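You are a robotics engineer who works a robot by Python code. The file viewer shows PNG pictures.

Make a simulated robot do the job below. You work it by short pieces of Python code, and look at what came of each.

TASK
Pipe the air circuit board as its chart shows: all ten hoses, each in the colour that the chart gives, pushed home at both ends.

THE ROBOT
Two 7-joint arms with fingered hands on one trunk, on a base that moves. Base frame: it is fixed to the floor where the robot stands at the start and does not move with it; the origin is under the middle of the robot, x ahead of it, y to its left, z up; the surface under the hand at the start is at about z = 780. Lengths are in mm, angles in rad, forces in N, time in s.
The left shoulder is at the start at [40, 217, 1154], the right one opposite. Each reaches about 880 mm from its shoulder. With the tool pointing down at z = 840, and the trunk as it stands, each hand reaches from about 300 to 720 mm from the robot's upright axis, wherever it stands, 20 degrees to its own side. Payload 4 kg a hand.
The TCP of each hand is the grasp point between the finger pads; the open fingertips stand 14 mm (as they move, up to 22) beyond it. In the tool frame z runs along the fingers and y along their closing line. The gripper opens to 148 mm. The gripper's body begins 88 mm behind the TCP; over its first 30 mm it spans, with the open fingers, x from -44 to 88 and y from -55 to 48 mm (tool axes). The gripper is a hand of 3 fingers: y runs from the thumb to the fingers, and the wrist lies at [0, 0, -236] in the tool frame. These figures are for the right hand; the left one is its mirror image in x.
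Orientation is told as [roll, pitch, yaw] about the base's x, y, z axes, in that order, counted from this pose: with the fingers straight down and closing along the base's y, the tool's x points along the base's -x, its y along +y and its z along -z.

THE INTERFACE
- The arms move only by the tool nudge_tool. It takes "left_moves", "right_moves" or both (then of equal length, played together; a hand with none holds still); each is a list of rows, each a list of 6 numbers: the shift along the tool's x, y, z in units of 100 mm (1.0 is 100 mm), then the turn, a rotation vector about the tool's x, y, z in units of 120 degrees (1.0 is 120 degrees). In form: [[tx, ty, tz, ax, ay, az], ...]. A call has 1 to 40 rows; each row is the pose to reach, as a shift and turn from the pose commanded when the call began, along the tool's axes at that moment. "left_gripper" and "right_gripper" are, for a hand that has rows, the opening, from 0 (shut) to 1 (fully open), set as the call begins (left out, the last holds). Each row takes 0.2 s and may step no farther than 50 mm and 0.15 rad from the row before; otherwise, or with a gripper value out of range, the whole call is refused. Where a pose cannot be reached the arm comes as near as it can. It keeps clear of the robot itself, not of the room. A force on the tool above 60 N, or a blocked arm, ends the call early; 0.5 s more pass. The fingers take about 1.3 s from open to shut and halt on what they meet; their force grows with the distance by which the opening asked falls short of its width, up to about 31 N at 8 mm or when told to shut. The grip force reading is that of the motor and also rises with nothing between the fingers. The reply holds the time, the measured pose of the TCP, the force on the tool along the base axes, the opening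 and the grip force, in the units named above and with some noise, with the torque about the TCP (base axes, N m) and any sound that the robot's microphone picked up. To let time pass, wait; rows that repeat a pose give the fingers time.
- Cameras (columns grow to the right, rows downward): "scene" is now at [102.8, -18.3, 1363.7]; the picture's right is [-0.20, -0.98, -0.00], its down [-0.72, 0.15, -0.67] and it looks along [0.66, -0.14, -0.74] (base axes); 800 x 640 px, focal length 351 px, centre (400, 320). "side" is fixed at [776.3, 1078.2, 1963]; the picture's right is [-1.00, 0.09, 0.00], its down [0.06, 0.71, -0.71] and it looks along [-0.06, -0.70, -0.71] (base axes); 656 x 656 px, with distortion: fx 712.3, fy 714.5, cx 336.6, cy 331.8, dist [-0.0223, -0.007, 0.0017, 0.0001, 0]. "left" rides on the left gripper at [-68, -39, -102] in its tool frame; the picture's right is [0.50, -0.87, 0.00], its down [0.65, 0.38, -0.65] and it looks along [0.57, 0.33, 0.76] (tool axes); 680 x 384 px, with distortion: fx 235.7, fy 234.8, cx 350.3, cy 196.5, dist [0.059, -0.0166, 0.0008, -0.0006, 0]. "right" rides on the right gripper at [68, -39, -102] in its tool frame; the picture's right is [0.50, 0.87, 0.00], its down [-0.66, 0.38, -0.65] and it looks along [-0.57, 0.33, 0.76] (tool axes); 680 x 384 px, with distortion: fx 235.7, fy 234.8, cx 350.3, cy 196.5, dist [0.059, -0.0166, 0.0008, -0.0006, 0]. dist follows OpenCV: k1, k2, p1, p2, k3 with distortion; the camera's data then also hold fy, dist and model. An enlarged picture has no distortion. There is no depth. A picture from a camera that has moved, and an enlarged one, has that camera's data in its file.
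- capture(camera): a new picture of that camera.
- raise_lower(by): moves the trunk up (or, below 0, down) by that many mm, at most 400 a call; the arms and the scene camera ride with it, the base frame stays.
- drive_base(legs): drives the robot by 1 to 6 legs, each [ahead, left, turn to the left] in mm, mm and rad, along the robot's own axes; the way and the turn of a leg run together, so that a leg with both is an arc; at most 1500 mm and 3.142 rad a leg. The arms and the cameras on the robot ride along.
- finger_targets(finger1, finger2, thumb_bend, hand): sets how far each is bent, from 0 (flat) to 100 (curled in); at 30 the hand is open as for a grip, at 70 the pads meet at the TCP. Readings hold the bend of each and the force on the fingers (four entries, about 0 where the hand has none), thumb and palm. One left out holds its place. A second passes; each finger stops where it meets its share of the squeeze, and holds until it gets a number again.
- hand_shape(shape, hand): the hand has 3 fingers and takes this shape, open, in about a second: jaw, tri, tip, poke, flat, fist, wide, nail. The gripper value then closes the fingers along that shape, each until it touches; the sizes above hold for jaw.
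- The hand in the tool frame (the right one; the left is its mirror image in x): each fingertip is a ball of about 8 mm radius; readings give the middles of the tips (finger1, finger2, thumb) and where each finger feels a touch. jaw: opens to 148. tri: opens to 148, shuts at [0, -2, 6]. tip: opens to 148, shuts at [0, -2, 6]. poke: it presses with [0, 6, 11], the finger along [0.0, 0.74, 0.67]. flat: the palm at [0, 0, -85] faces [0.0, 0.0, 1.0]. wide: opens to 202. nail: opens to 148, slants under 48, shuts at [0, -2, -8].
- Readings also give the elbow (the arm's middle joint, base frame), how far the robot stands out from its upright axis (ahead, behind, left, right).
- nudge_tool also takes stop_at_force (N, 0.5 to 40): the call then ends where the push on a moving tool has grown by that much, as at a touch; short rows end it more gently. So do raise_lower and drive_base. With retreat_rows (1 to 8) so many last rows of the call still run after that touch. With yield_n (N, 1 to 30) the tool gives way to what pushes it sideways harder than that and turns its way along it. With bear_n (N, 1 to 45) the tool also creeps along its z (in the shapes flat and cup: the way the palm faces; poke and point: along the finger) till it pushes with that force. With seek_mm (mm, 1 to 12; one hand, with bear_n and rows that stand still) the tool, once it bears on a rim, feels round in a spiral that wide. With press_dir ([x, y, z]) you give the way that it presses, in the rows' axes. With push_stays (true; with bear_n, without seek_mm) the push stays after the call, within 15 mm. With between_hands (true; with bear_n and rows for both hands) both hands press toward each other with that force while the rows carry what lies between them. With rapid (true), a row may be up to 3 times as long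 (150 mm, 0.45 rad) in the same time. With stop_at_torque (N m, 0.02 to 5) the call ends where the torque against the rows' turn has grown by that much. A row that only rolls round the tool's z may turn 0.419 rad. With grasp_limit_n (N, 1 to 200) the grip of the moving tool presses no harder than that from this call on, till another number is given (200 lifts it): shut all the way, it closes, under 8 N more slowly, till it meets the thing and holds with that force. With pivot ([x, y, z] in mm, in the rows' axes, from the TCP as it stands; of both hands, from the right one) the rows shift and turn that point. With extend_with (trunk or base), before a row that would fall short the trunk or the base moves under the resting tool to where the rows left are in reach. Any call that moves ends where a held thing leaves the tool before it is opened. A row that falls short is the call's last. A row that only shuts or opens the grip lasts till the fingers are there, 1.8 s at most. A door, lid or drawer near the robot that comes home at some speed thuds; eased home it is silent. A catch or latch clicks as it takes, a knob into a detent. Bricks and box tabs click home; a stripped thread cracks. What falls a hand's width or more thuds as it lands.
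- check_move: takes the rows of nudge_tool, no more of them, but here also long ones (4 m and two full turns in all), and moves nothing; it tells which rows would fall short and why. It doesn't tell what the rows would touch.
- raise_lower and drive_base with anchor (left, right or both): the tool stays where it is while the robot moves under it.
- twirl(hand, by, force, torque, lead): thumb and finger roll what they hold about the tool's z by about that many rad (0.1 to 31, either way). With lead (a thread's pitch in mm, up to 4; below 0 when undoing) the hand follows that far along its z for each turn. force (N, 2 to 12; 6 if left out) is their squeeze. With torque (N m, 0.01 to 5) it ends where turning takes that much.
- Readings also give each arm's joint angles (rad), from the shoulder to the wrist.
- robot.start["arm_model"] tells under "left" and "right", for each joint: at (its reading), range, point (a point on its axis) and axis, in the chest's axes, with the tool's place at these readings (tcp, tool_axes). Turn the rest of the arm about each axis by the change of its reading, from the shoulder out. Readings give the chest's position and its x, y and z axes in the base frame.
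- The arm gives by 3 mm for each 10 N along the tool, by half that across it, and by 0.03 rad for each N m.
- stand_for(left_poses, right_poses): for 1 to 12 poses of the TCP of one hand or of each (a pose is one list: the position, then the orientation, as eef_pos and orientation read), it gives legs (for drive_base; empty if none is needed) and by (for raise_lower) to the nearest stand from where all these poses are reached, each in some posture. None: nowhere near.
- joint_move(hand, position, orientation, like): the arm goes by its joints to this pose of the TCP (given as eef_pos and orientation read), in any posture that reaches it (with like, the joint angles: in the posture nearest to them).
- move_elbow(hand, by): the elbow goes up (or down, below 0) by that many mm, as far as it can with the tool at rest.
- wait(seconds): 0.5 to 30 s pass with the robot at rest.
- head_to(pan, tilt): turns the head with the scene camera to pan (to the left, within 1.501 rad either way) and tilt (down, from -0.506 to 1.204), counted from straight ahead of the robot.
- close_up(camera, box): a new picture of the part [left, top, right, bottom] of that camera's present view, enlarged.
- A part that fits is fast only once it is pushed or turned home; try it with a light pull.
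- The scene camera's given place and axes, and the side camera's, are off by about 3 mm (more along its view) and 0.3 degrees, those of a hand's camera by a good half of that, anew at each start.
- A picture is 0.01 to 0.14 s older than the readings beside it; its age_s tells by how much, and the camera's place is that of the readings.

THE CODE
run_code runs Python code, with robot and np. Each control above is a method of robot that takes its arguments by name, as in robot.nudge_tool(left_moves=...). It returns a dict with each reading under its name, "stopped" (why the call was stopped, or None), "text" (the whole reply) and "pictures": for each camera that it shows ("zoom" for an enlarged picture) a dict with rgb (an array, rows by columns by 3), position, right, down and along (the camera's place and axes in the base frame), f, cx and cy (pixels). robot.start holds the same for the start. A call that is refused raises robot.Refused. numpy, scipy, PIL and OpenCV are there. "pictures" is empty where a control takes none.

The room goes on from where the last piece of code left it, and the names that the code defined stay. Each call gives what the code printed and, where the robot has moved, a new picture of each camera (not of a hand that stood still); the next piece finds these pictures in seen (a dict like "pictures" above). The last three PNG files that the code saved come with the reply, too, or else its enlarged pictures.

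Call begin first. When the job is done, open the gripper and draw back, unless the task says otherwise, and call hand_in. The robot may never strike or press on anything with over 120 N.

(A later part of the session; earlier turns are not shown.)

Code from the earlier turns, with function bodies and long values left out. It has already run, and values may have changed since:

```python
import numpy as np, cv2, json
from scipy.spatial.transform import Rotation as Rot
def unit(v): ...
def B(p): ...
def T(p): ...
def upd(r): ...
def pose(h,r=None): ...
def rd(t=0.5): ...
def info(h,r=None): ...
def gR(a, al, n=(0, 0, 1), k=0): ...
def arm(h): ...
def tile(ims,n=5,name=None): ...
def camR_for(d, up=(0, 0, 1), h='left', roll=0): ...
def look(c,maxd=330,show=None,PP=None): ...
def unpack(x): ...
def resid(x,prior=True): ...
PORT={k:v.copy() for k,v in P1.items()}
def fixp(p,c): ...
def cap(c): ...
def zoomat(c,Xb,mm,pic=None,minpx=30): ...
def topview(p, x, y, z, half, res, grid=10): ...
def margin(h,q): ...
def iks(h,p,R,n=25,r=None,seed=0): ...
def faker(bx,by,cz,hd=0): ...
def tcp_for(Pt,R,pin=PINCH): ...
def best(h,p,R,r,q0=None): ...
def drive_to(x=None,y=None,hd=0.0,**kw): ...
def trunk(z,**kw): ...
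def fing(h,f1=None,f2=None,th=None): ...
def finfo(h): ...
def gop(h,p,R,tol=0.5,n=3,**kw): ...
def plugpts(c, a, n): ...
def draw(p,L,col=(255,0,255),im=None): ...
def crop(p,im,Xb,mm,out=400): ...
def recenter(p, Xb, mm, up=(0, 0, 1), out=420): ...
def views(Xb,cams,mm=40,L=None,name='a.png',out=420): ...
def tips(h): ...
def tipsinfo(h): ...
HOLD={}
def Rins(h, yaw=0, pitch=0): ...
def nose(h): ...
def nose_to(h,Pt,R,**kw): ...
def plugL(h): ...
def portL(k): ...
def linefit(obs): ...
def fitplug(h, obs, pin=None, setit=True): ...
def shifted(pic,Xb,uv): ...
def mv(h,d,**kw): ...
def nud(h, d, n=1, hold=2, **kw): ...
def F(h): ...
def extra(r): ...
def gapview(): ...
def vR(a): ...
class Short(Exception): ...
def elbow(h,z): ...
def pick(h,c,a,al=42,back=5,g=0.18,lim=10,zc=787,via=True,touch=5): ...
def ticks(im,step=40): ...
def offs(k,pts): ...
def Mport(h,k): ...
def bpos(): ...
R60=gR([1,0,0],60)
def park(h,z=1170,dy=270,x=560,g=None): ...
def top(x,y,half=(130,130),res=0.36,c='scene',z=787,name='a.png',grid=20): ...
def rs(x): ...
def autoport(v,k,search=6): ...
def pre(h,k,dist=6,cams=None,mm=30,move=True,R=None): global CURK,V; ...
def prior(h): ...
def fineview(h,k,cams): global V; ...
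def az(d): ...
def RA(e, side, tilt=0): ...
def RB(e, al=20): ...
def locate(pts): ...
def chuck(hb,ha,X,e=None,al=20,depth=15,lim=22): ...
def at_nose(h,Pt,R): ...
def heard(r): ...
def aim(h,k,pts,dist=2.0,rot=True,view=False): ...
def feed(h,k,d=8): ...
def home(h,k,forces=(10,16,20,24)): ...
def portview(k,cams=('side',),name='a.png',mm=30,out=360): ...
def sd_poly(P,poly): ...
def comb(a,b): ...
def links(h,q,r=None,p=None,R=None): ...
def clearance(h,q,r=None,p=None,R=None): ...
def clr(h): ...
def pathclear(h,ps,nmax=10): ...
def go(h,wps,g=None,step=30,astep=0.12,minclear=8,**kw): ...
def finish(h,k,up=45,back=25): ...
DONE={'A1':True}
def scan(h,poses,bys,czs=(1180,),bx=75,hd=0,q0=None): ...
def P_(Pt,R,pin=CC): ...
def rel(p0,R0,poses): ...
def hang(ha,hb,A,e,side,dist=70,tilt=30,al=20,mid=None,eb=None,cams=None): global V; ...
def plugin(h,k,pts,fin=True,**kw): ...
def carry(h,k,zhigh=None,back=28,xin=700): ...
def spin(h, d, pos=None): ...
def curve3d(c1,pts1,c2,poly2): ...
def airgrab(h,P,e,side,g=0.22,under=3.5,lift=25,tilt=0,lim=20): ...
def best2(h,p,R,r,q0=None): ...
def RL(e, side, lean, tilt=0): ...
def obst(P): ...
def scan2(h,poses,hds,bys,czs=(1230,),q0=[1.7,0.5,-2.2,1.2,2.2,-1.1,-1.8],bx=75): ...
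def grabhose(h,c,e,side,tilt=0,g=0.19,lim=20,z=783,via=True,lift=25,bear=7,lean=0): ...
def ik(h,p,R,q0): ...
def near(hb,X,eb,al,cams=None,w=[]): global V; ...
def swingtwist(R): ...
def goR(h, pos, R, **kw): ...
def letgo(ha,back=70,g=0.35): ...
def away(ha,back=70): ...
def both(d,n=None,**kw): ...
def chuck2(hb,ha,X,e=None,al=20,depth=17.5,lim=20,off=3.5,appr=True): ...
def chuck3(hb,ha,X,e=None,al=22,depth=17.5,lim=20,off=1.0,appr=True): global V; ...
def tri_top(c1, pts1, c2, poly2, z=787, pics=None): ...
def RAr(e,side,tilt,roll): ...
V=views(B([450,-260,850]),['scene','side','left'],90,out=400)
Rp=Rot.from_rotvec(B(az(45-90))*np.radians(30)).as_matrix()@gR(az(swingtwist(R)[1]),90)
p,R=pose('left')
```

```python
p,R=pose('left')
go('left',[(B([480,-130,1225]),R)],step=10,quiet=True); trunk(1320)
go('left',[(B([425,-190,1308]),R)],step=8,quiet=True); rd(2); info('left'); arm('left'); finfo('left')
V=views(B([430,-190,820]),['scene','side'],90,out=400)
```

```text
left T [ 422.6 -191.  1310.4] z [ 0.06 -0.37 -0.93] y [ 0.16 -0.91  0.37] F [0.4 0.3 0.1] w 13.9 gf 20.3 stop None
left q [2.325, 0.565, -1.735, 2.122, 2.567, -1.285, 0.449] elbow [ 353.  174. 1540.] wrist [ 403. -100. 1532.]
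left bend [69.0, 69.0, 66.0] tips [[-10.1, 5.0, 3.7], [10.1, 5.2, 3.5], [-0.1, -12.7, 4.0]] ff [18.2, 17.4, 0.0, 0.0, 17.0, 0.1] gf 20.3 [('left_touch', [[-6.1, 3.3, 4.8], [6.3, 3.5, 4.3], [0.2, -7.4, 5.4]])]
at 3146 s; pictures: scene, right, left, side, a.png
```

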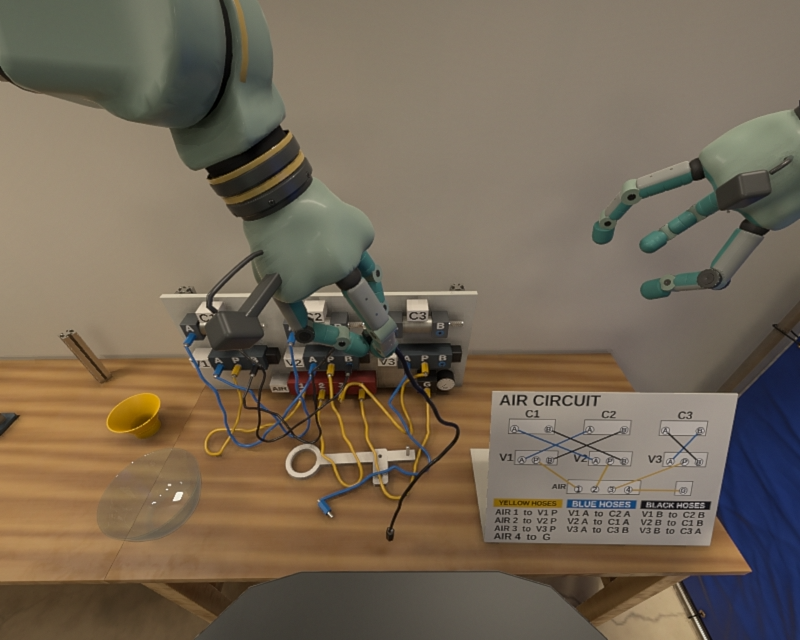

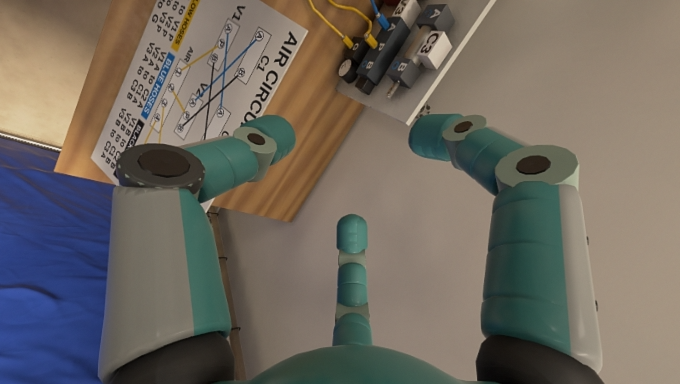

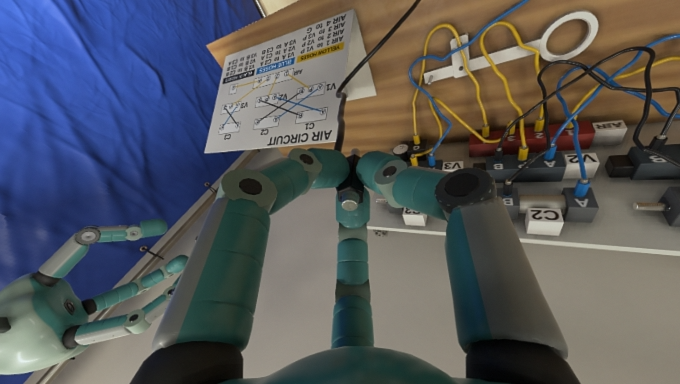

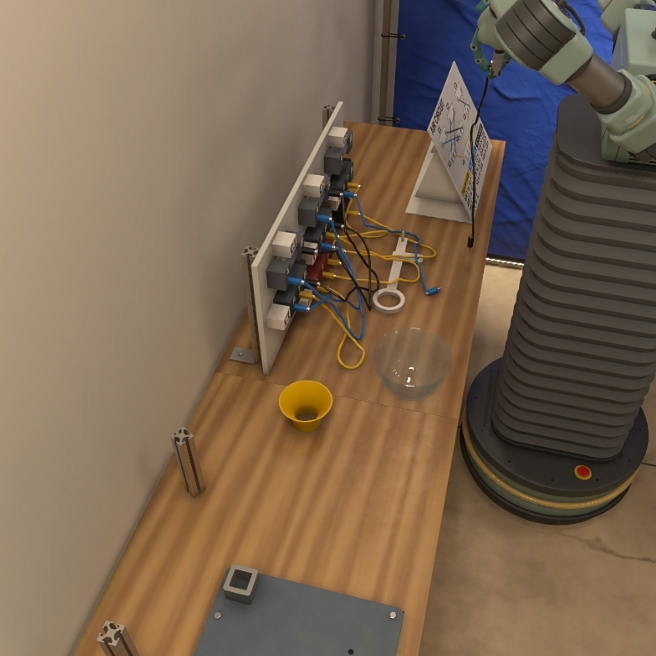

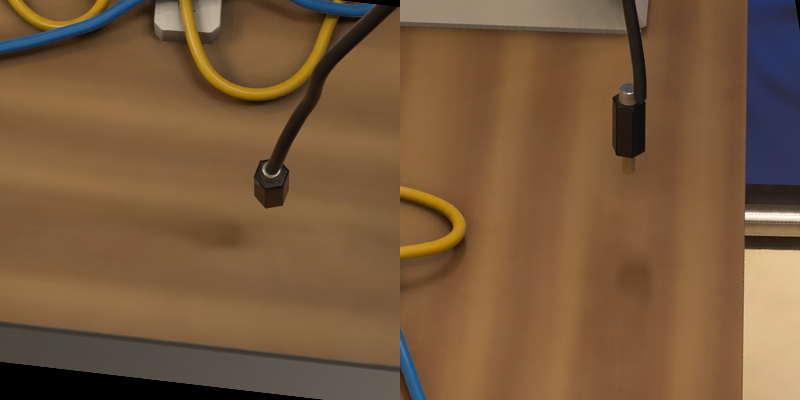

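```python
p,R=pose('left')
go('left',[(B([432,-150,1300]),R)],step=5,quiet=True); rd(3)
go('left',[(B([432,-150,1255]),R),(B([460,-165,1215]),R)],step=5,quiet=True)
upd(robot.raise_lower(by=-100,anchor='both'))
go('left',[(B([550,-220,1130]),R)],step=8,quiet=True); info('left'); finfo('left'); info('right'); arm('right')
top(520,-220,half=(190,160),res=0.5,c='scene',name='b.png',grid=20)
```

```text
left T [ 549.9 -220.5 1129.6] z [ 0.06 -0.37 -0.93] y [ 0.16 -0.91  0.37] F [ 0.1 -1.  -0.6] w 13.9 gf 20.0 stop None
left bend [69.0, 69.0, 66.0] tips [[-10.1, 5.0, 3.7], [10.1, 5.2, 3.5], [-0.1, -12.7, 4.0]] ff [17.9, 17.1, 0.0, 0.0, 17.0, 0.1] gf 20.0 [('left_touch', [[-6.2, 2.7, 3.8], [6.2, 2.3, 4.6], [-0.6, -7.0, 5.0]])]
right T [ 519.3 -478.3 1342.6] z [ 0.35  0.36 -0.87] y [0.91 0.1  0.41] F [-0.  -0.2 -1. ] w 66.6 gf 0.0 stop None
right q [2.229, 0.976, -1.368, 1.691, 2.772, -2.108, 1.456] elbow [ 287. -716. 1368.] wrist [ 431. -561. 1550.]
at 3166 s; pictures: scene, left, side, b.png
```

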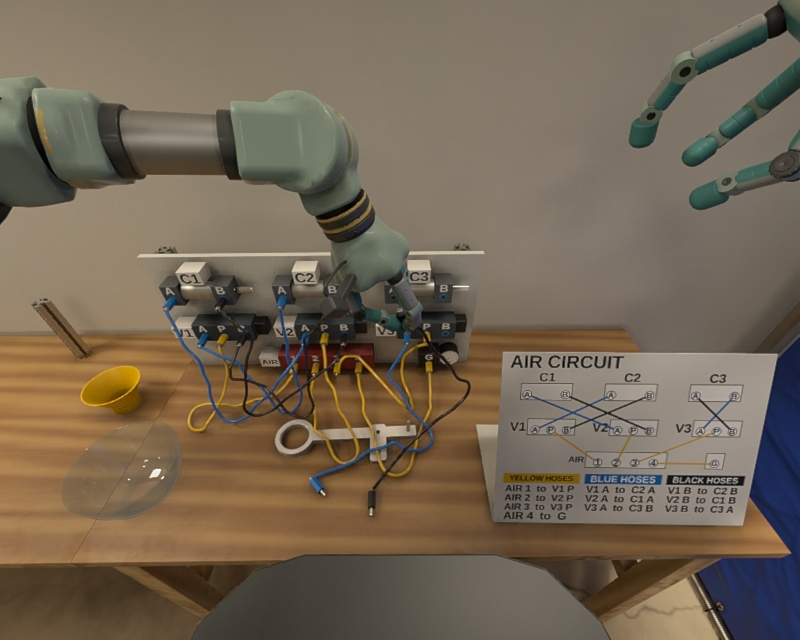

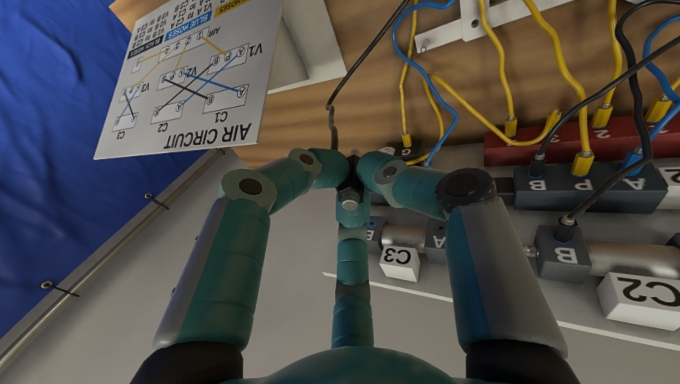

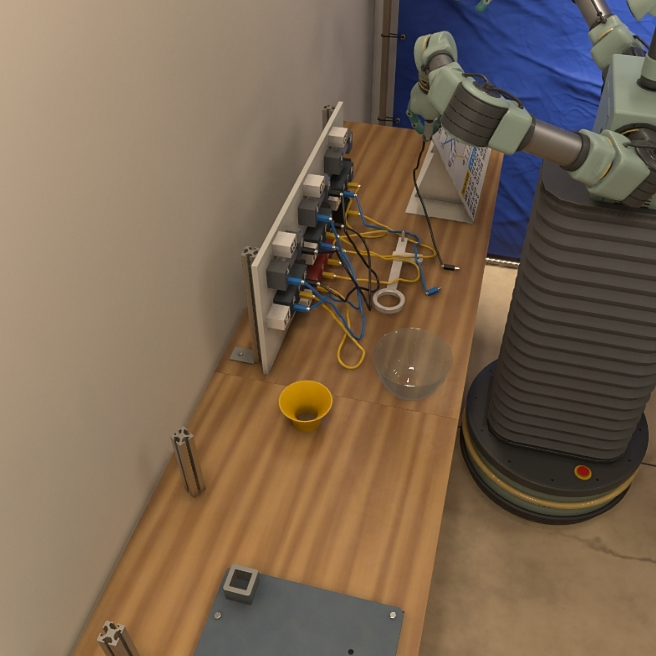

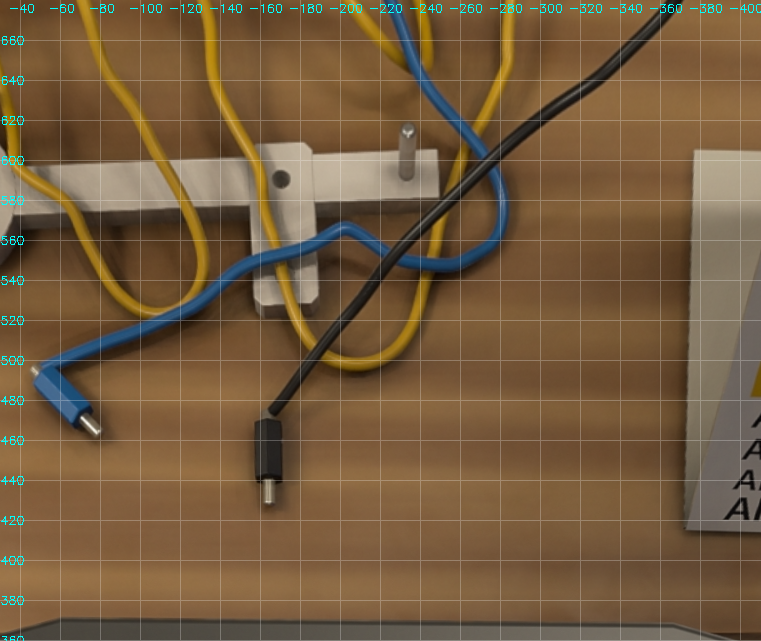

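```python
Ri=Rins('left'); print(T(Ri[:,2]),T(Ri[:,1]))
ps=[at_nose('left',PORT['V3B']-[d,0,0],Ri) for d in (-12,30)]+[at_nose('left',[700,-316,990],Ri)]
scan2('left',ps,[0],[-280,-330],czs=(1220,),q0=[1.433,0.133,-2.213,1.787,0.644,-1.981,-0.283])
```

```text
[ 0.98 -0.09 -0.2 ] [-0.2   0.02 -0.98]
0 -280 1220 0.002 m0.45 q [ 1.3  0.1 -2.1  1.5  0.4 -1.7 -0.5] el [ 467.  -61. 1121.] chart (28, 'wrist')
      0.001 m0.46 q [ 1.3  0.1 -2.1  1.7  0.5 -1.9 -0.5] el [ 465.  -54. 1112.] chart (20, 'body')
      0.000 m0.52 q [ 1.4  0.1 -2.1  1.9  0.7 -2.  -0.4] el [ 476.  -45. 1163.] chart (20, 'body')
0 -330 1220 0.002 m0.40 q [ 1.4  0.2 -2.2  1.6  0.4 -1.7 -0.5] el [ 468.  -69. 1132.] chart (28, 'wrist')
      0.001 m0.40 q [ 1.3  0.2 -2.2  1.8  0.4 -1.9 -0.4] el [ 465.  -62. 1124.] chart (20, 'body')
      0.000 m0.42 q [ 1.5  0.2 -2.1  2.   0.6 -2.  -0.4] el [ 475.  -56. 1184.] chart (20, 'body')
at 3166 s; pictures: none, as the robot has not moved
```

```python
Rins0=Rins; ROLL=0
def Rins(h,yaw=0,pitch=0):
    return Rot.from_rotvec(B([1,0,0])*np.radians(ROLL)).as_matrix()@Rins0(h,yaw,pitch)
H0=dict(HOLD['left']); HOLD['left']=dict(nose=np.array([-0.3,-4.5,33.]),ax=unit([0,-0.19,0.98]))
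for ROLL in (0,-30,-45):
    Ri=Rins('left'); print(ROLL,T(Ri[:,2]),T(Ri[:,1]))
    ps=[at_nose('left',PORT['V3B']-[d,0,0],Ri) for d in (-12,30)]+[at_nose('left',[700,-316,990],Ri)]
    scan2('left',ps,[0],[-320],czs=(1220,),q0=[1.433,0.133,-2.213,1.787,0.644,-1.981,-0.283])
```

```text
0 [ 0.98 -0.   -0.19] [-0.19  0.   -0.98]
0 -320 1220 0.005 m0.53 q [ 1.3  0.1 -2.   1.5  0.4 -1.8 -0.6] el [ 460.  -75. 1102.] chart (9, 'wrist')
      0.002 m0.52 q [ 1.3  0.2 -2.   1.7  0.5 -2.  -0.5] el [ 458.  -69. 1096.] chart (8, 'body')
      0.000 m0.52 q [ 1.4  0.2 -2.   1.9  0.7 -2.1 -0.4] el [ 474.  -66. 1156.] chart (8, 'body')
-30 [ 0.98 -0.1  -0.16] [-0.19 -0.49 -0.85]
0 -320 1220 0.002 m0.49 q [ 1.3  0.2 -2.1  1.6  0.3 -1.7 -0. ] el [ 460.  -58. 1106.] chart (27, 'body')
      0.001 m0.42 q [ 1.3  0.2 -2.1  1.7  0.4 -1.9  0.1] el [ 462.  -59. 1110.] chart (12, 'body')
      0.000 m0.50 q [ 1.4  0.2 -2.1  1.9  0.5 -2.   0.1] el [ 471.  -45. 1155.] chart (12, 'body')
-45 [ 0.98 -0.14 -0.13] [-0.19 -0.69 -0.69]
0 -320 1220 0.002 m0.58 q [ 1.2  0.2 -2.   1.6  0.1 -1.6  0.1] el [ 449.  -42. 1084.] chart (31, 'body')
      0.001 m0.55 q [ 1.2  0.3 -2.   1.7  0.2 -1.8  0.2] el [ 447.  -36. 1081.] chart (17, 'body')
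      0.000 m0.54 q [ 1.4  0.3 -2.   1.9  0.4 -1.9  0.2] el [ 464.  -29. 1136.] chart (17, 'body')
at 3166 s; pictures: none, as the robot has not moved
```

```python
for ROLL in (-55,-65):
    Ri=Rins('left'); print(ROLL,T(Ri[:,2]),T(Ri[:,1]))
    ps=[at_nose('left',PORT['V3B']-[d,0,0],Ri) for d in (-12,22)]+[at_nose('left',[715,-300,985],Ri)]
    scan2('left',ps,[0],[-310],czs=(1220,),q0=[1.433,0.133,-2.213,1.787,0.644,-1.981,-0.283])
ROLL=-55
drive_to(75,-305,anchor='left'); info('right'); clr('right')
h='left'; Ri=Rins(h); p,R=pose(h); Rm=R@Rot.from_rotvec(Rot.from_matrix(R.T@Ri).as_rotvec()*0.55).as_matrix()
go(h,[at_nose(h,[640,-250,1050],Rm),at_nose(h,[700,-280,995],Ri)],step=14,astep=0.07,quiet=True); arm(h); clr(h); finfo(h)
V=views(B(nose(h)-[18,0,0]),['left','side','scene'],32,out=400)
```

```text
-55 [ 0.98 -0.16 -0.11] [-0.19 -0.8  -0.56]
0 -310 1220 0.001 m0.62 q [ 1.2  0.2 -1.9  1.5  0.  -1.5  0.3] el [ 445.  -34. 1072.] chart (34, 'body')
      0.001 m0.59 q [ 1.2  0.2 -2.   1.7  0.1 -1.7  0.3] el [ 442.  -29. 1069.] chart (21, 'body')
      0.000 m0.59 q [ 1.3  0.3 -2.   1.9  0.3 -1.8  0.3] el [ 456.   -4. 1120.] chart (37, 'body')
-65 [ 0.98 -0.17 -0.08] [-0.19 -0.89 -0.42]
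0 -310 1220 0.001 m0.66 q [ 1.1  0.3 -1.9  1.5 -0.1 -1.5  0.4] el [ 436.  -28. 1056.] chart (37, 'body')
      0.000 m0.66 q [ 1.1  0.3 -1.9  1.7 -0.  -1.6  0.4] el [ 432.  -21. 1052.] chart (25, 'body')
      0.000 m0.63 q [ 1.3  0.3 -1.9  1.9  0.2 -1.8  0.4] el [ 449.    3. 1105.] chart (41, 'body')
base [  75.8 -306.4] -0.003 chest z 1221.5
right T [ 522.2 -568.6 1342.7] z [ 0.35  0.36 -0.87] y [0.91 0.1  0.41] F [ 0.7 -0.2  0.2] w 66.6 gf 0.0 stop None
right clear {}
left q [1.517, 0.269, -2.238, 2.011, 0.454, -2.011, 0.656] elbow [ 475.  -15. 1184.] wrist [ 432. -239. 1022.]
left clear {'chart': (55, 'body')}
left bend [69.0, 69.0, 66.0] tips [[-10.1, 5.0, 3.7], [9.3, 5.7, 4.2], [-0.1, -12.7, 4.0]] ff [17.1, 17.1, 0.0, 0.1, 16.6, 0.0] gf 19.6 [('left_touch', [[-6.0, 3.9, 4.3], [6.1, 2.8, 4.0], [-0.1, -6.0, 4.3]])]
at 3174 s; pictures: scene, right, left, side, a.png
```

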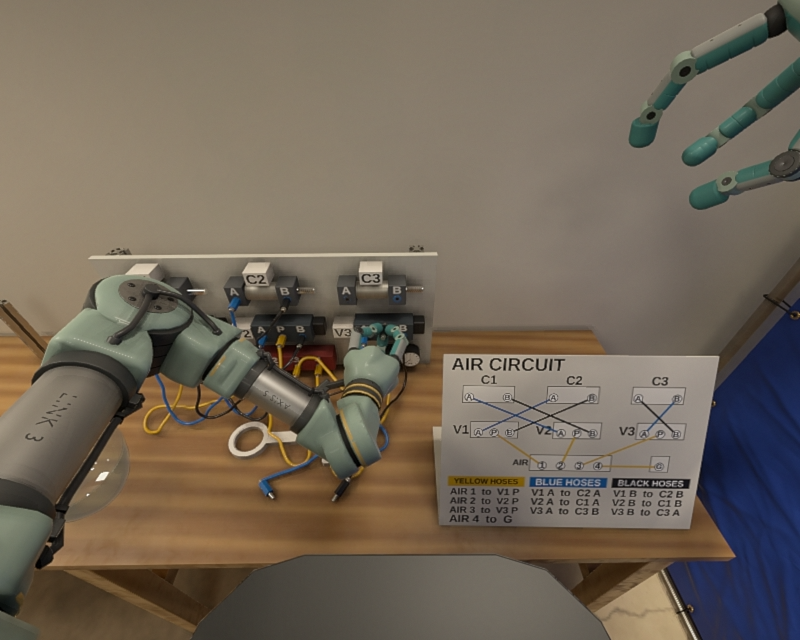

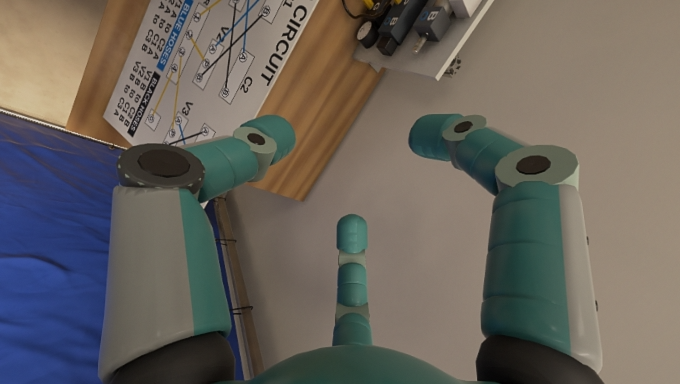

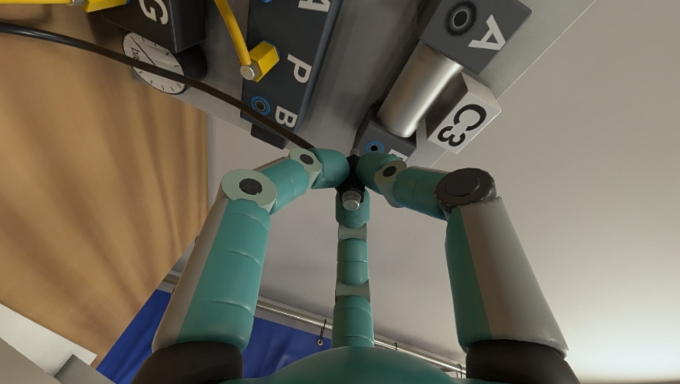

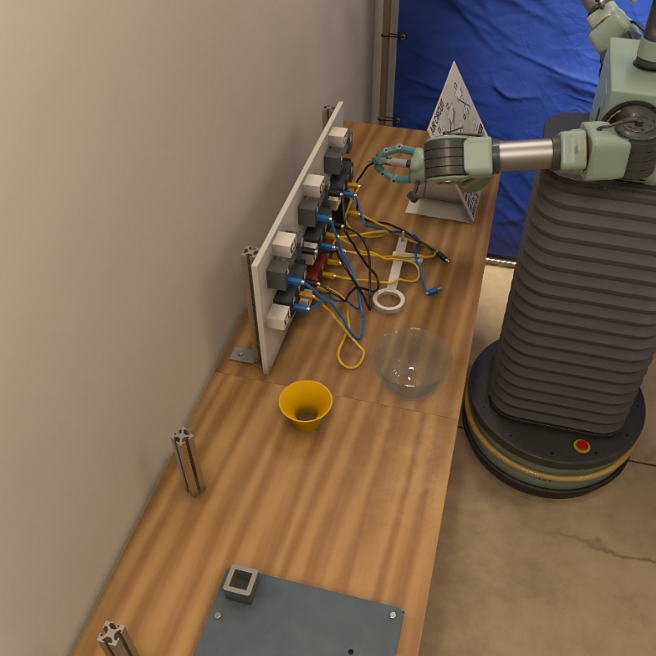

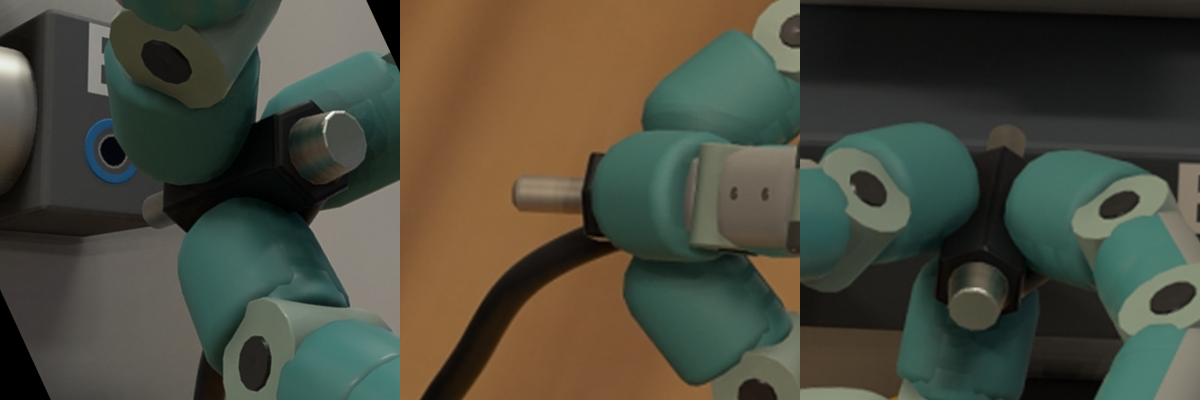

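```python
fitplug('left',[(V['left'],(345,139),46),(V['left'],(155,212),0.4),(V['side'],(115,193),0.4),(V['side'],(183,195),None),(V['scene'],(173,309),46),(V['scene'],(207,139),0.4)])
h='left'; Ri=Rins(h); print(T(Ri[:,2]))
go(h,[at_nose(h,[725,-285,1040],Ri)],step=8,astep=0.05,quiet=True); arm(h); clr(h); finfo(h)
V=views(B([690,-290,950]),['left','side','scene'],120,out=400)
```

```text
nose [-0.21 -3.29 29.44] ax [-0.06 -0.09  0.99] world [ 697.77 -282.16  993.8 ] [ 0.99 -0.05 -0.11] res 1.0
[ 0.99 -0.11 -0.  ]
left q [1.553, 0.25, -2.19, 1.948, 0.457, -2.037, 0.637] elbow [ 478.  -23. 1197.] wrist [ 455. -254. 1042.]
left clear {'chart': (48, 'body')}
left bend [69.0, 69.0, 66.0] tips [[-10.1, 5.0, 3.7], [9.3, 5.7, 4.2], [-0.1, -12.7, 4.0]] ff [18.1, 17.2, 0.1, 0.1, 16.5, 0.0] gf 19.9 [('left_touch', [[-6.3, 3.0, 3.0], [6.3, 3.0, 4.3], [0.0, -7.5, 5.1]])]
at 3177 s; pictures: scene, left, side, a.png
```

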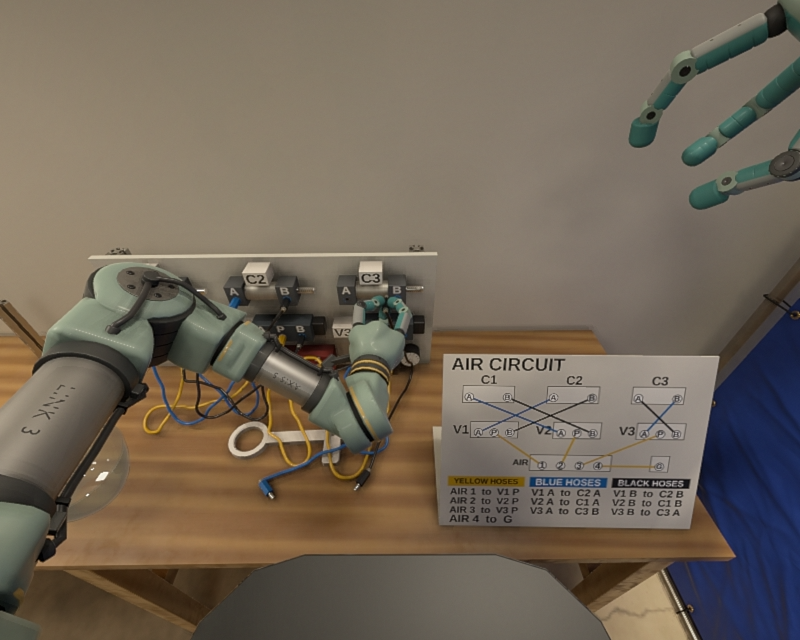

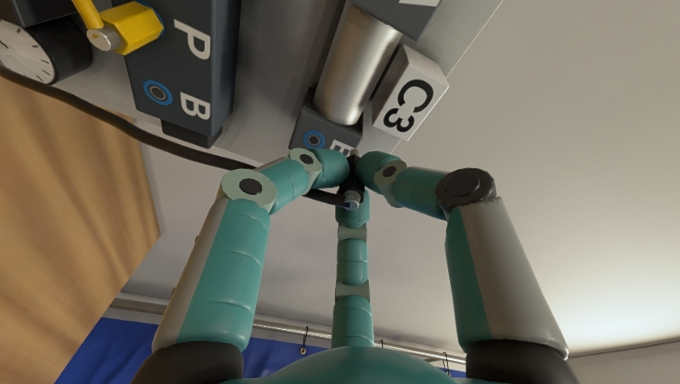

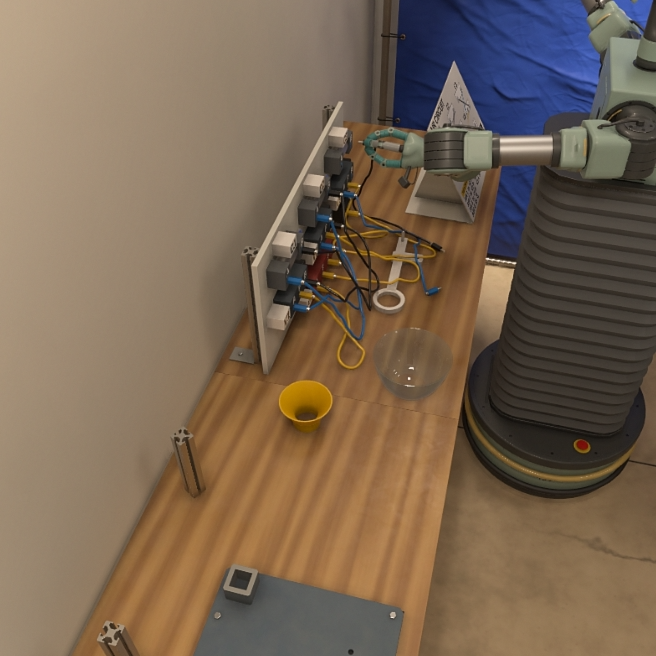

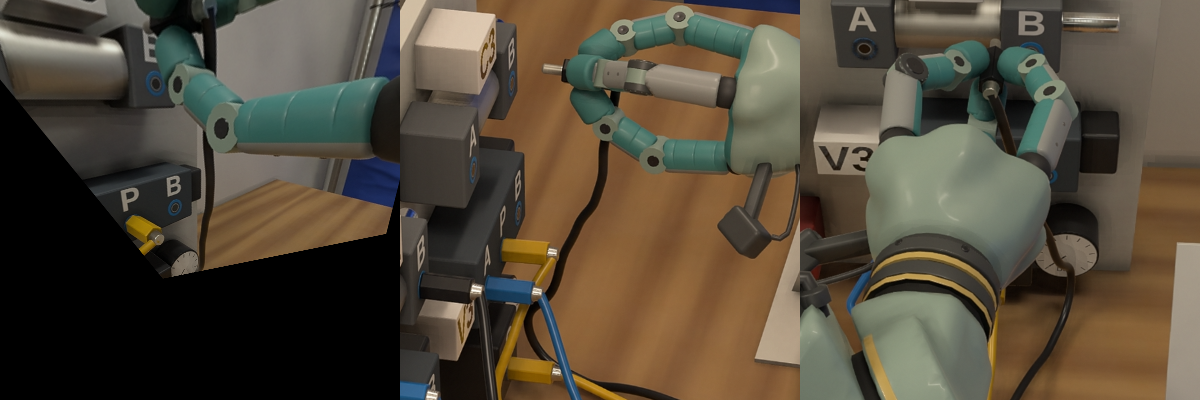

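```python
h='left'; Ri=Rins(h)
go(h,[at_nose(h,[728,-308,975],Ri),at_nose(h,[732,-314,935],Ri),at_nose(h,PORT['V3B']-[13,0,0],Ri)],step=7,astep=0.05,quiet=True); arm(h); clr(h); finfo(h); print(F(h))
pre('left','V3B',8,cams=['left','side','scene'])
```

```text
left q [1.251, 0.129, -2.196, 1.555, 0.213, -1.894, 0.628] elbow [ 459.  -68. 1091.] wrist [ 466. -286.  917.]
left clear {'chart': (18, 'body'), 'pin': (35, 'cam'), 'tool': (68, 'cam')}
left bend [69.0, 69.0, 66.0] tips [[-10.1, 5.0, 3.7], [9.3, 5.7, 4.2], [-0.1, -12.7, 4.0]] ff [17.9, 17.2, 0.0, 0.1, 16.7, 0.0] gf 20.4 [('left_touch', [[-5.5, 3.1, 4.4], [5.8, 2.8, 4.3], [-0.3, -6.9, 4.9]])]
[-0.08 -0.67  0.4 ]
left port shift [ 2. 19.] 0.79 left port [131. 304.] nose [160. 286.] crimp [407. 208.]
side port [ 41. 224.] nose [100. 224.] crimp [459. 267.]
scene port shift [ 14. -10.] 0.87 scene port [253.  98.] nose [252. 131.] crimp [257. 392.]
at 3184 s; pictures: scene, left, side, a.png
```

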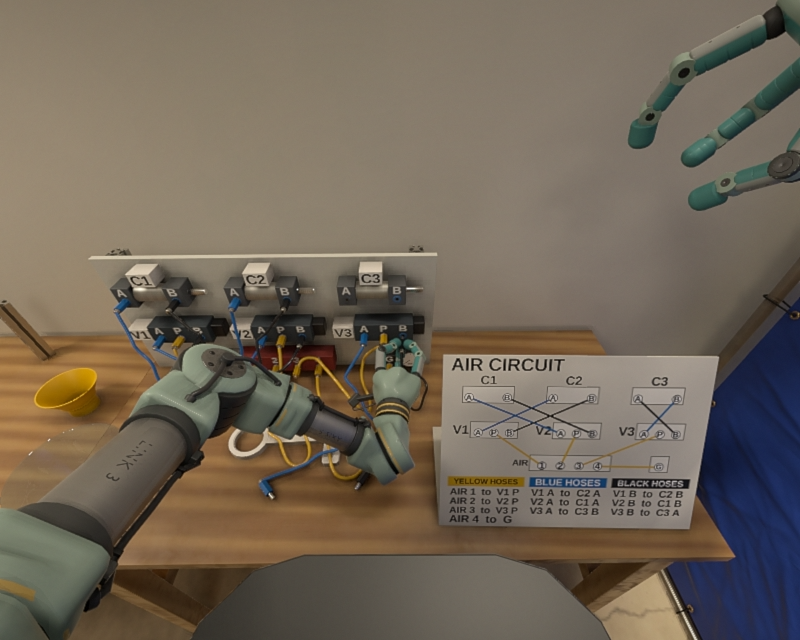

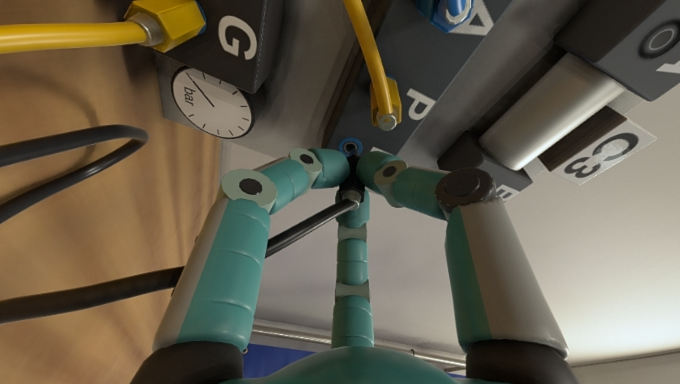

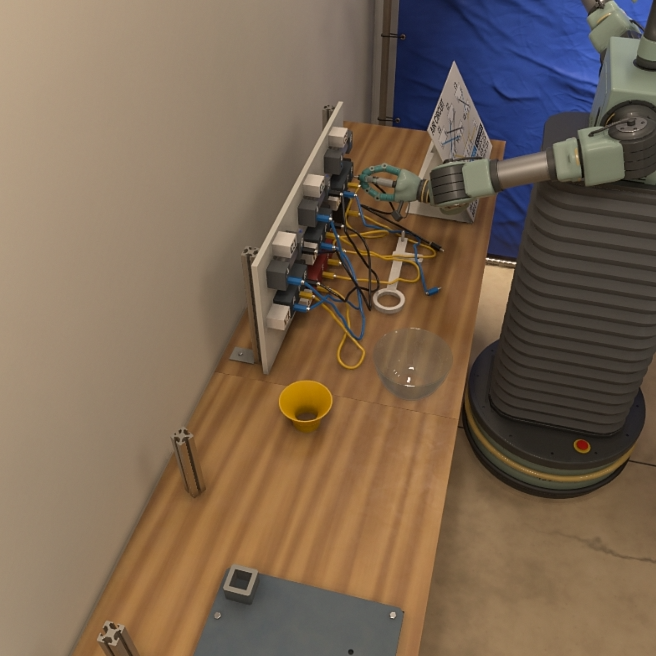

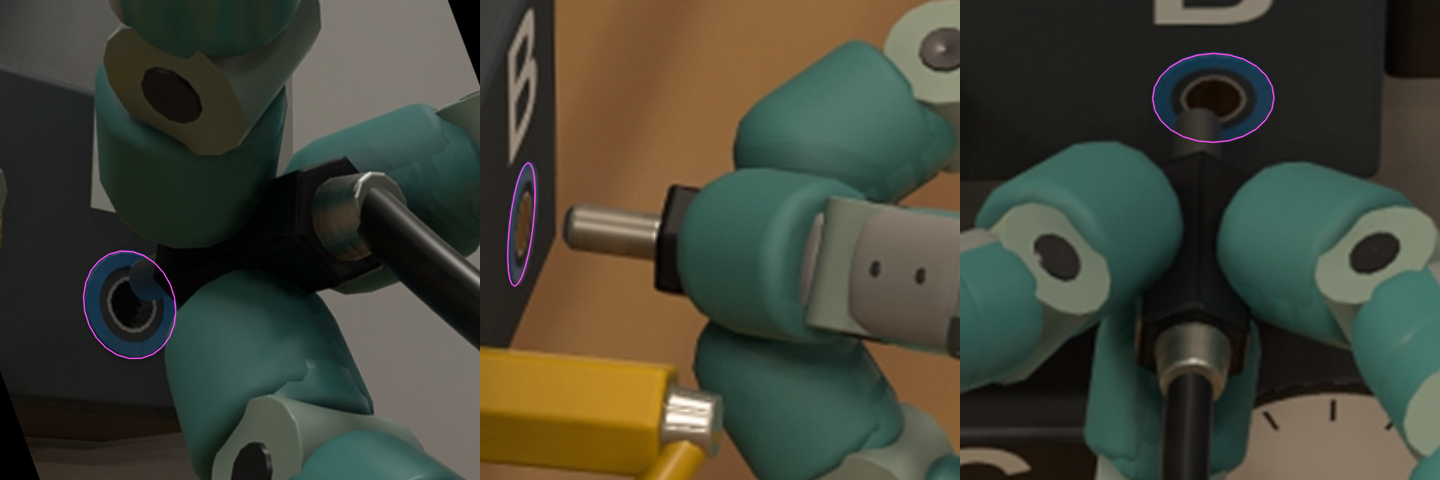

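```python
ok=plugin('left','V3B',{'left':[((148,280),0.4),((380,207),46)],'side':[((88,226),0.4),((180,237),12)],'scene':[((238,124),0.4),((231,384),46)]},fin=False)
clr('left')
```

```text
nose [-0.67 -5.17 30.52] ax [-0.03 -0.08  1.  ] world [ 740.33 -314.09  918.72] [ 1.   -0.03  0.02] res 0.24
tool z [ 1.   -0.09 -0.02]
left clear {'chart': (18, 'body'), 'pin': (38, 'cam')}
feed [ 6.2 -0.5 -0.3] F [-2.6 -0.1 -0.1] None []
10 [ 5.  -0.   0.6] [-6.  -0.2  0.1] [-0.03  0.   -0.06] None []
16 [10.1  0.8  1.5] [-11.9   0.    0.6] [-0.01 -0.02 -0.02] None ['heard: snap']
snap True
left clear {'chart': (25, 'wrist'), 'pin': (47, 'cam')}
at 3195 s; pictures: scene, left, side
```

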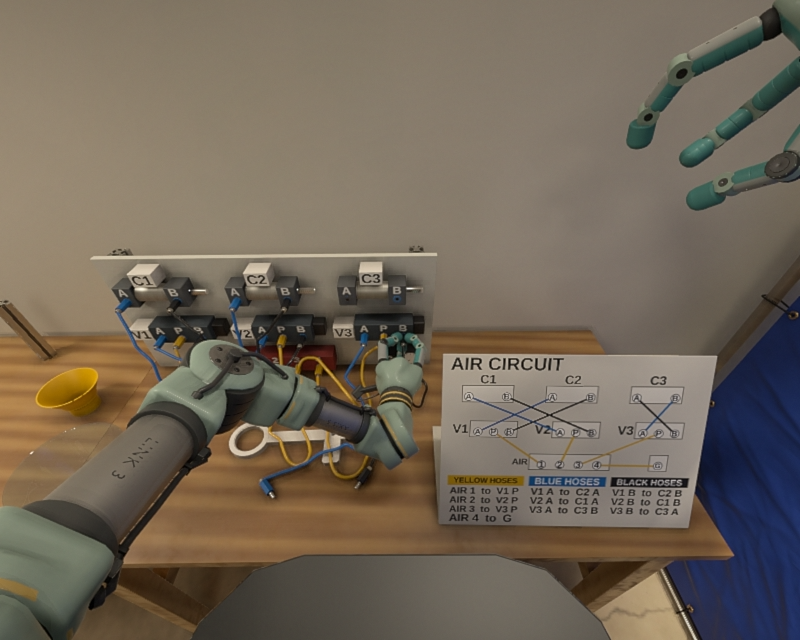

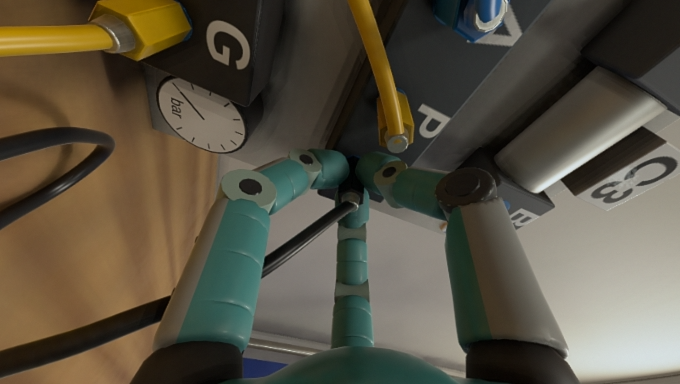

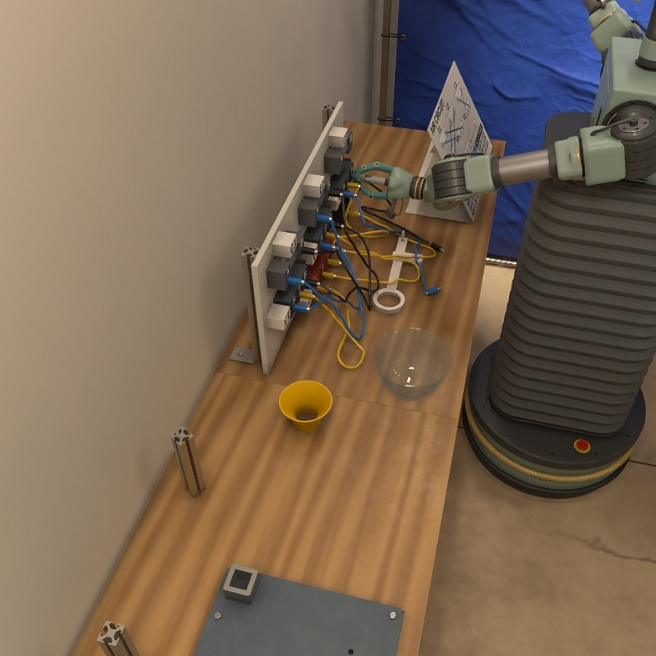

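```python
h='left'
for i in range(8):
    f=F(h)[0]
    if f>3.5: break
    nud(h,[-min(max((5.0-f)/1.9,1.5),7),0,0],n=1,hold=3)
print('pull',F(h).round(1)); DONE['V3B']=F(h)[0]>3.5
nud(h,[F(h)[0]/1.9,0,0],hold=0); nud(h,[0,0,0],hold=4,left_gripper=0.17)
nud(h,[-26,1,3],n=3,hold=0); clr(h); nud(h,[-10,14,50],n=5,hold=1); clr(h); print(F(h).round(1),DONE['V3B'])
portview('V3B',('side','left','scene'))
```

```text
pull [ 5.  -2.3 -2. ]
left clear {'chart': (13, 'body'), 'pin': (38, 'cam')}
left clear {'chart': (28, 'body')}
[-0.2 -0.3  1.1] True
at 3202 s; pictures: scene, left, side, a.png
```

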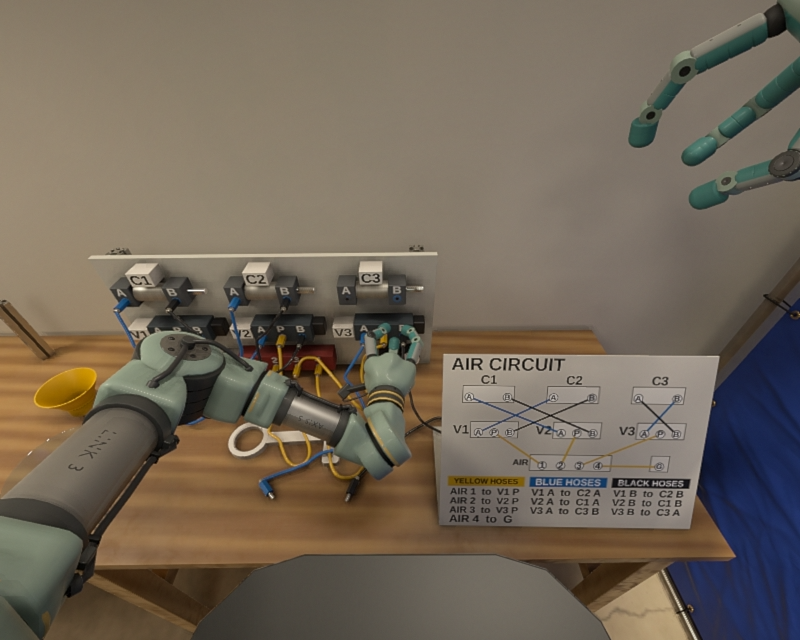

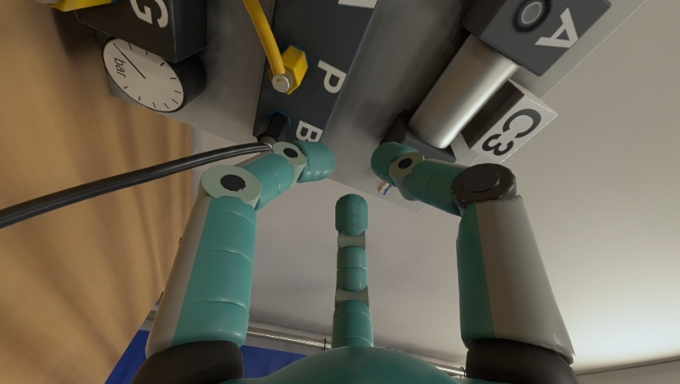

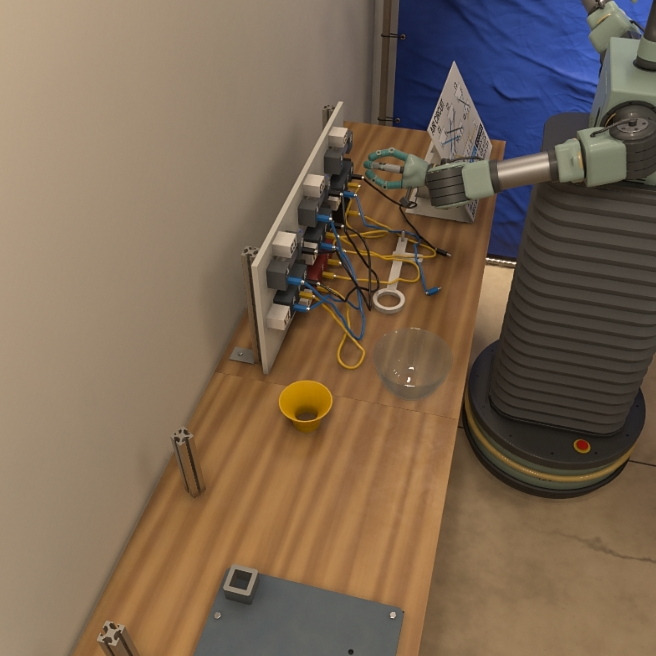

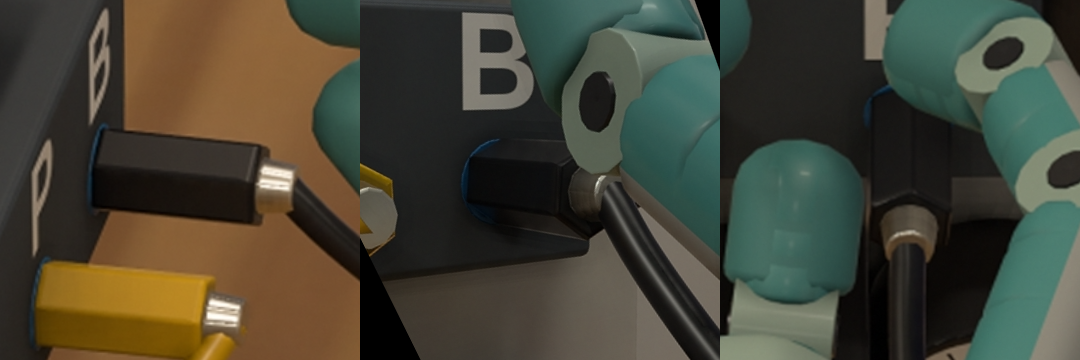

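```python
ROLL=0
nud('left',[-10,35,45],n=4,hold=0); clr('left'); b=bpos()
go('left',[(B([620,-190,1130]),R60),(B([520,b[1]+315,1170]),R60)],quiet=True); info('left'); arm('left')
drive_to(75,-200)
top(570,-230,half=(230,180),res=0.5,c='scene',name='b.png',grid=20)
top(570,-230,half=(230,180),res=0.5,c='side',name='a.png',grid=20)
```

```text
left clear {'chart': (63, 'body')}
left T [ 517.3    9.6 1169.3] z [ 0.5   0.   -0.86] y [-0.86  0.   -0.5 ] F [-0.1 -0.3 -0.4] w 25.0 gf 0.1 stop None
left q [2.508, 1.161, -2.115, 2.288, 2.056, -1.606, -1.574] elbow [ 232.  237. 1350.] wrist [ 394.   11. 1374.]
base [  76.6 -198.6] -0.005 chest z 1223.8
at 3211 s; pictures: scene, right, left, side, b.png, a.png
```

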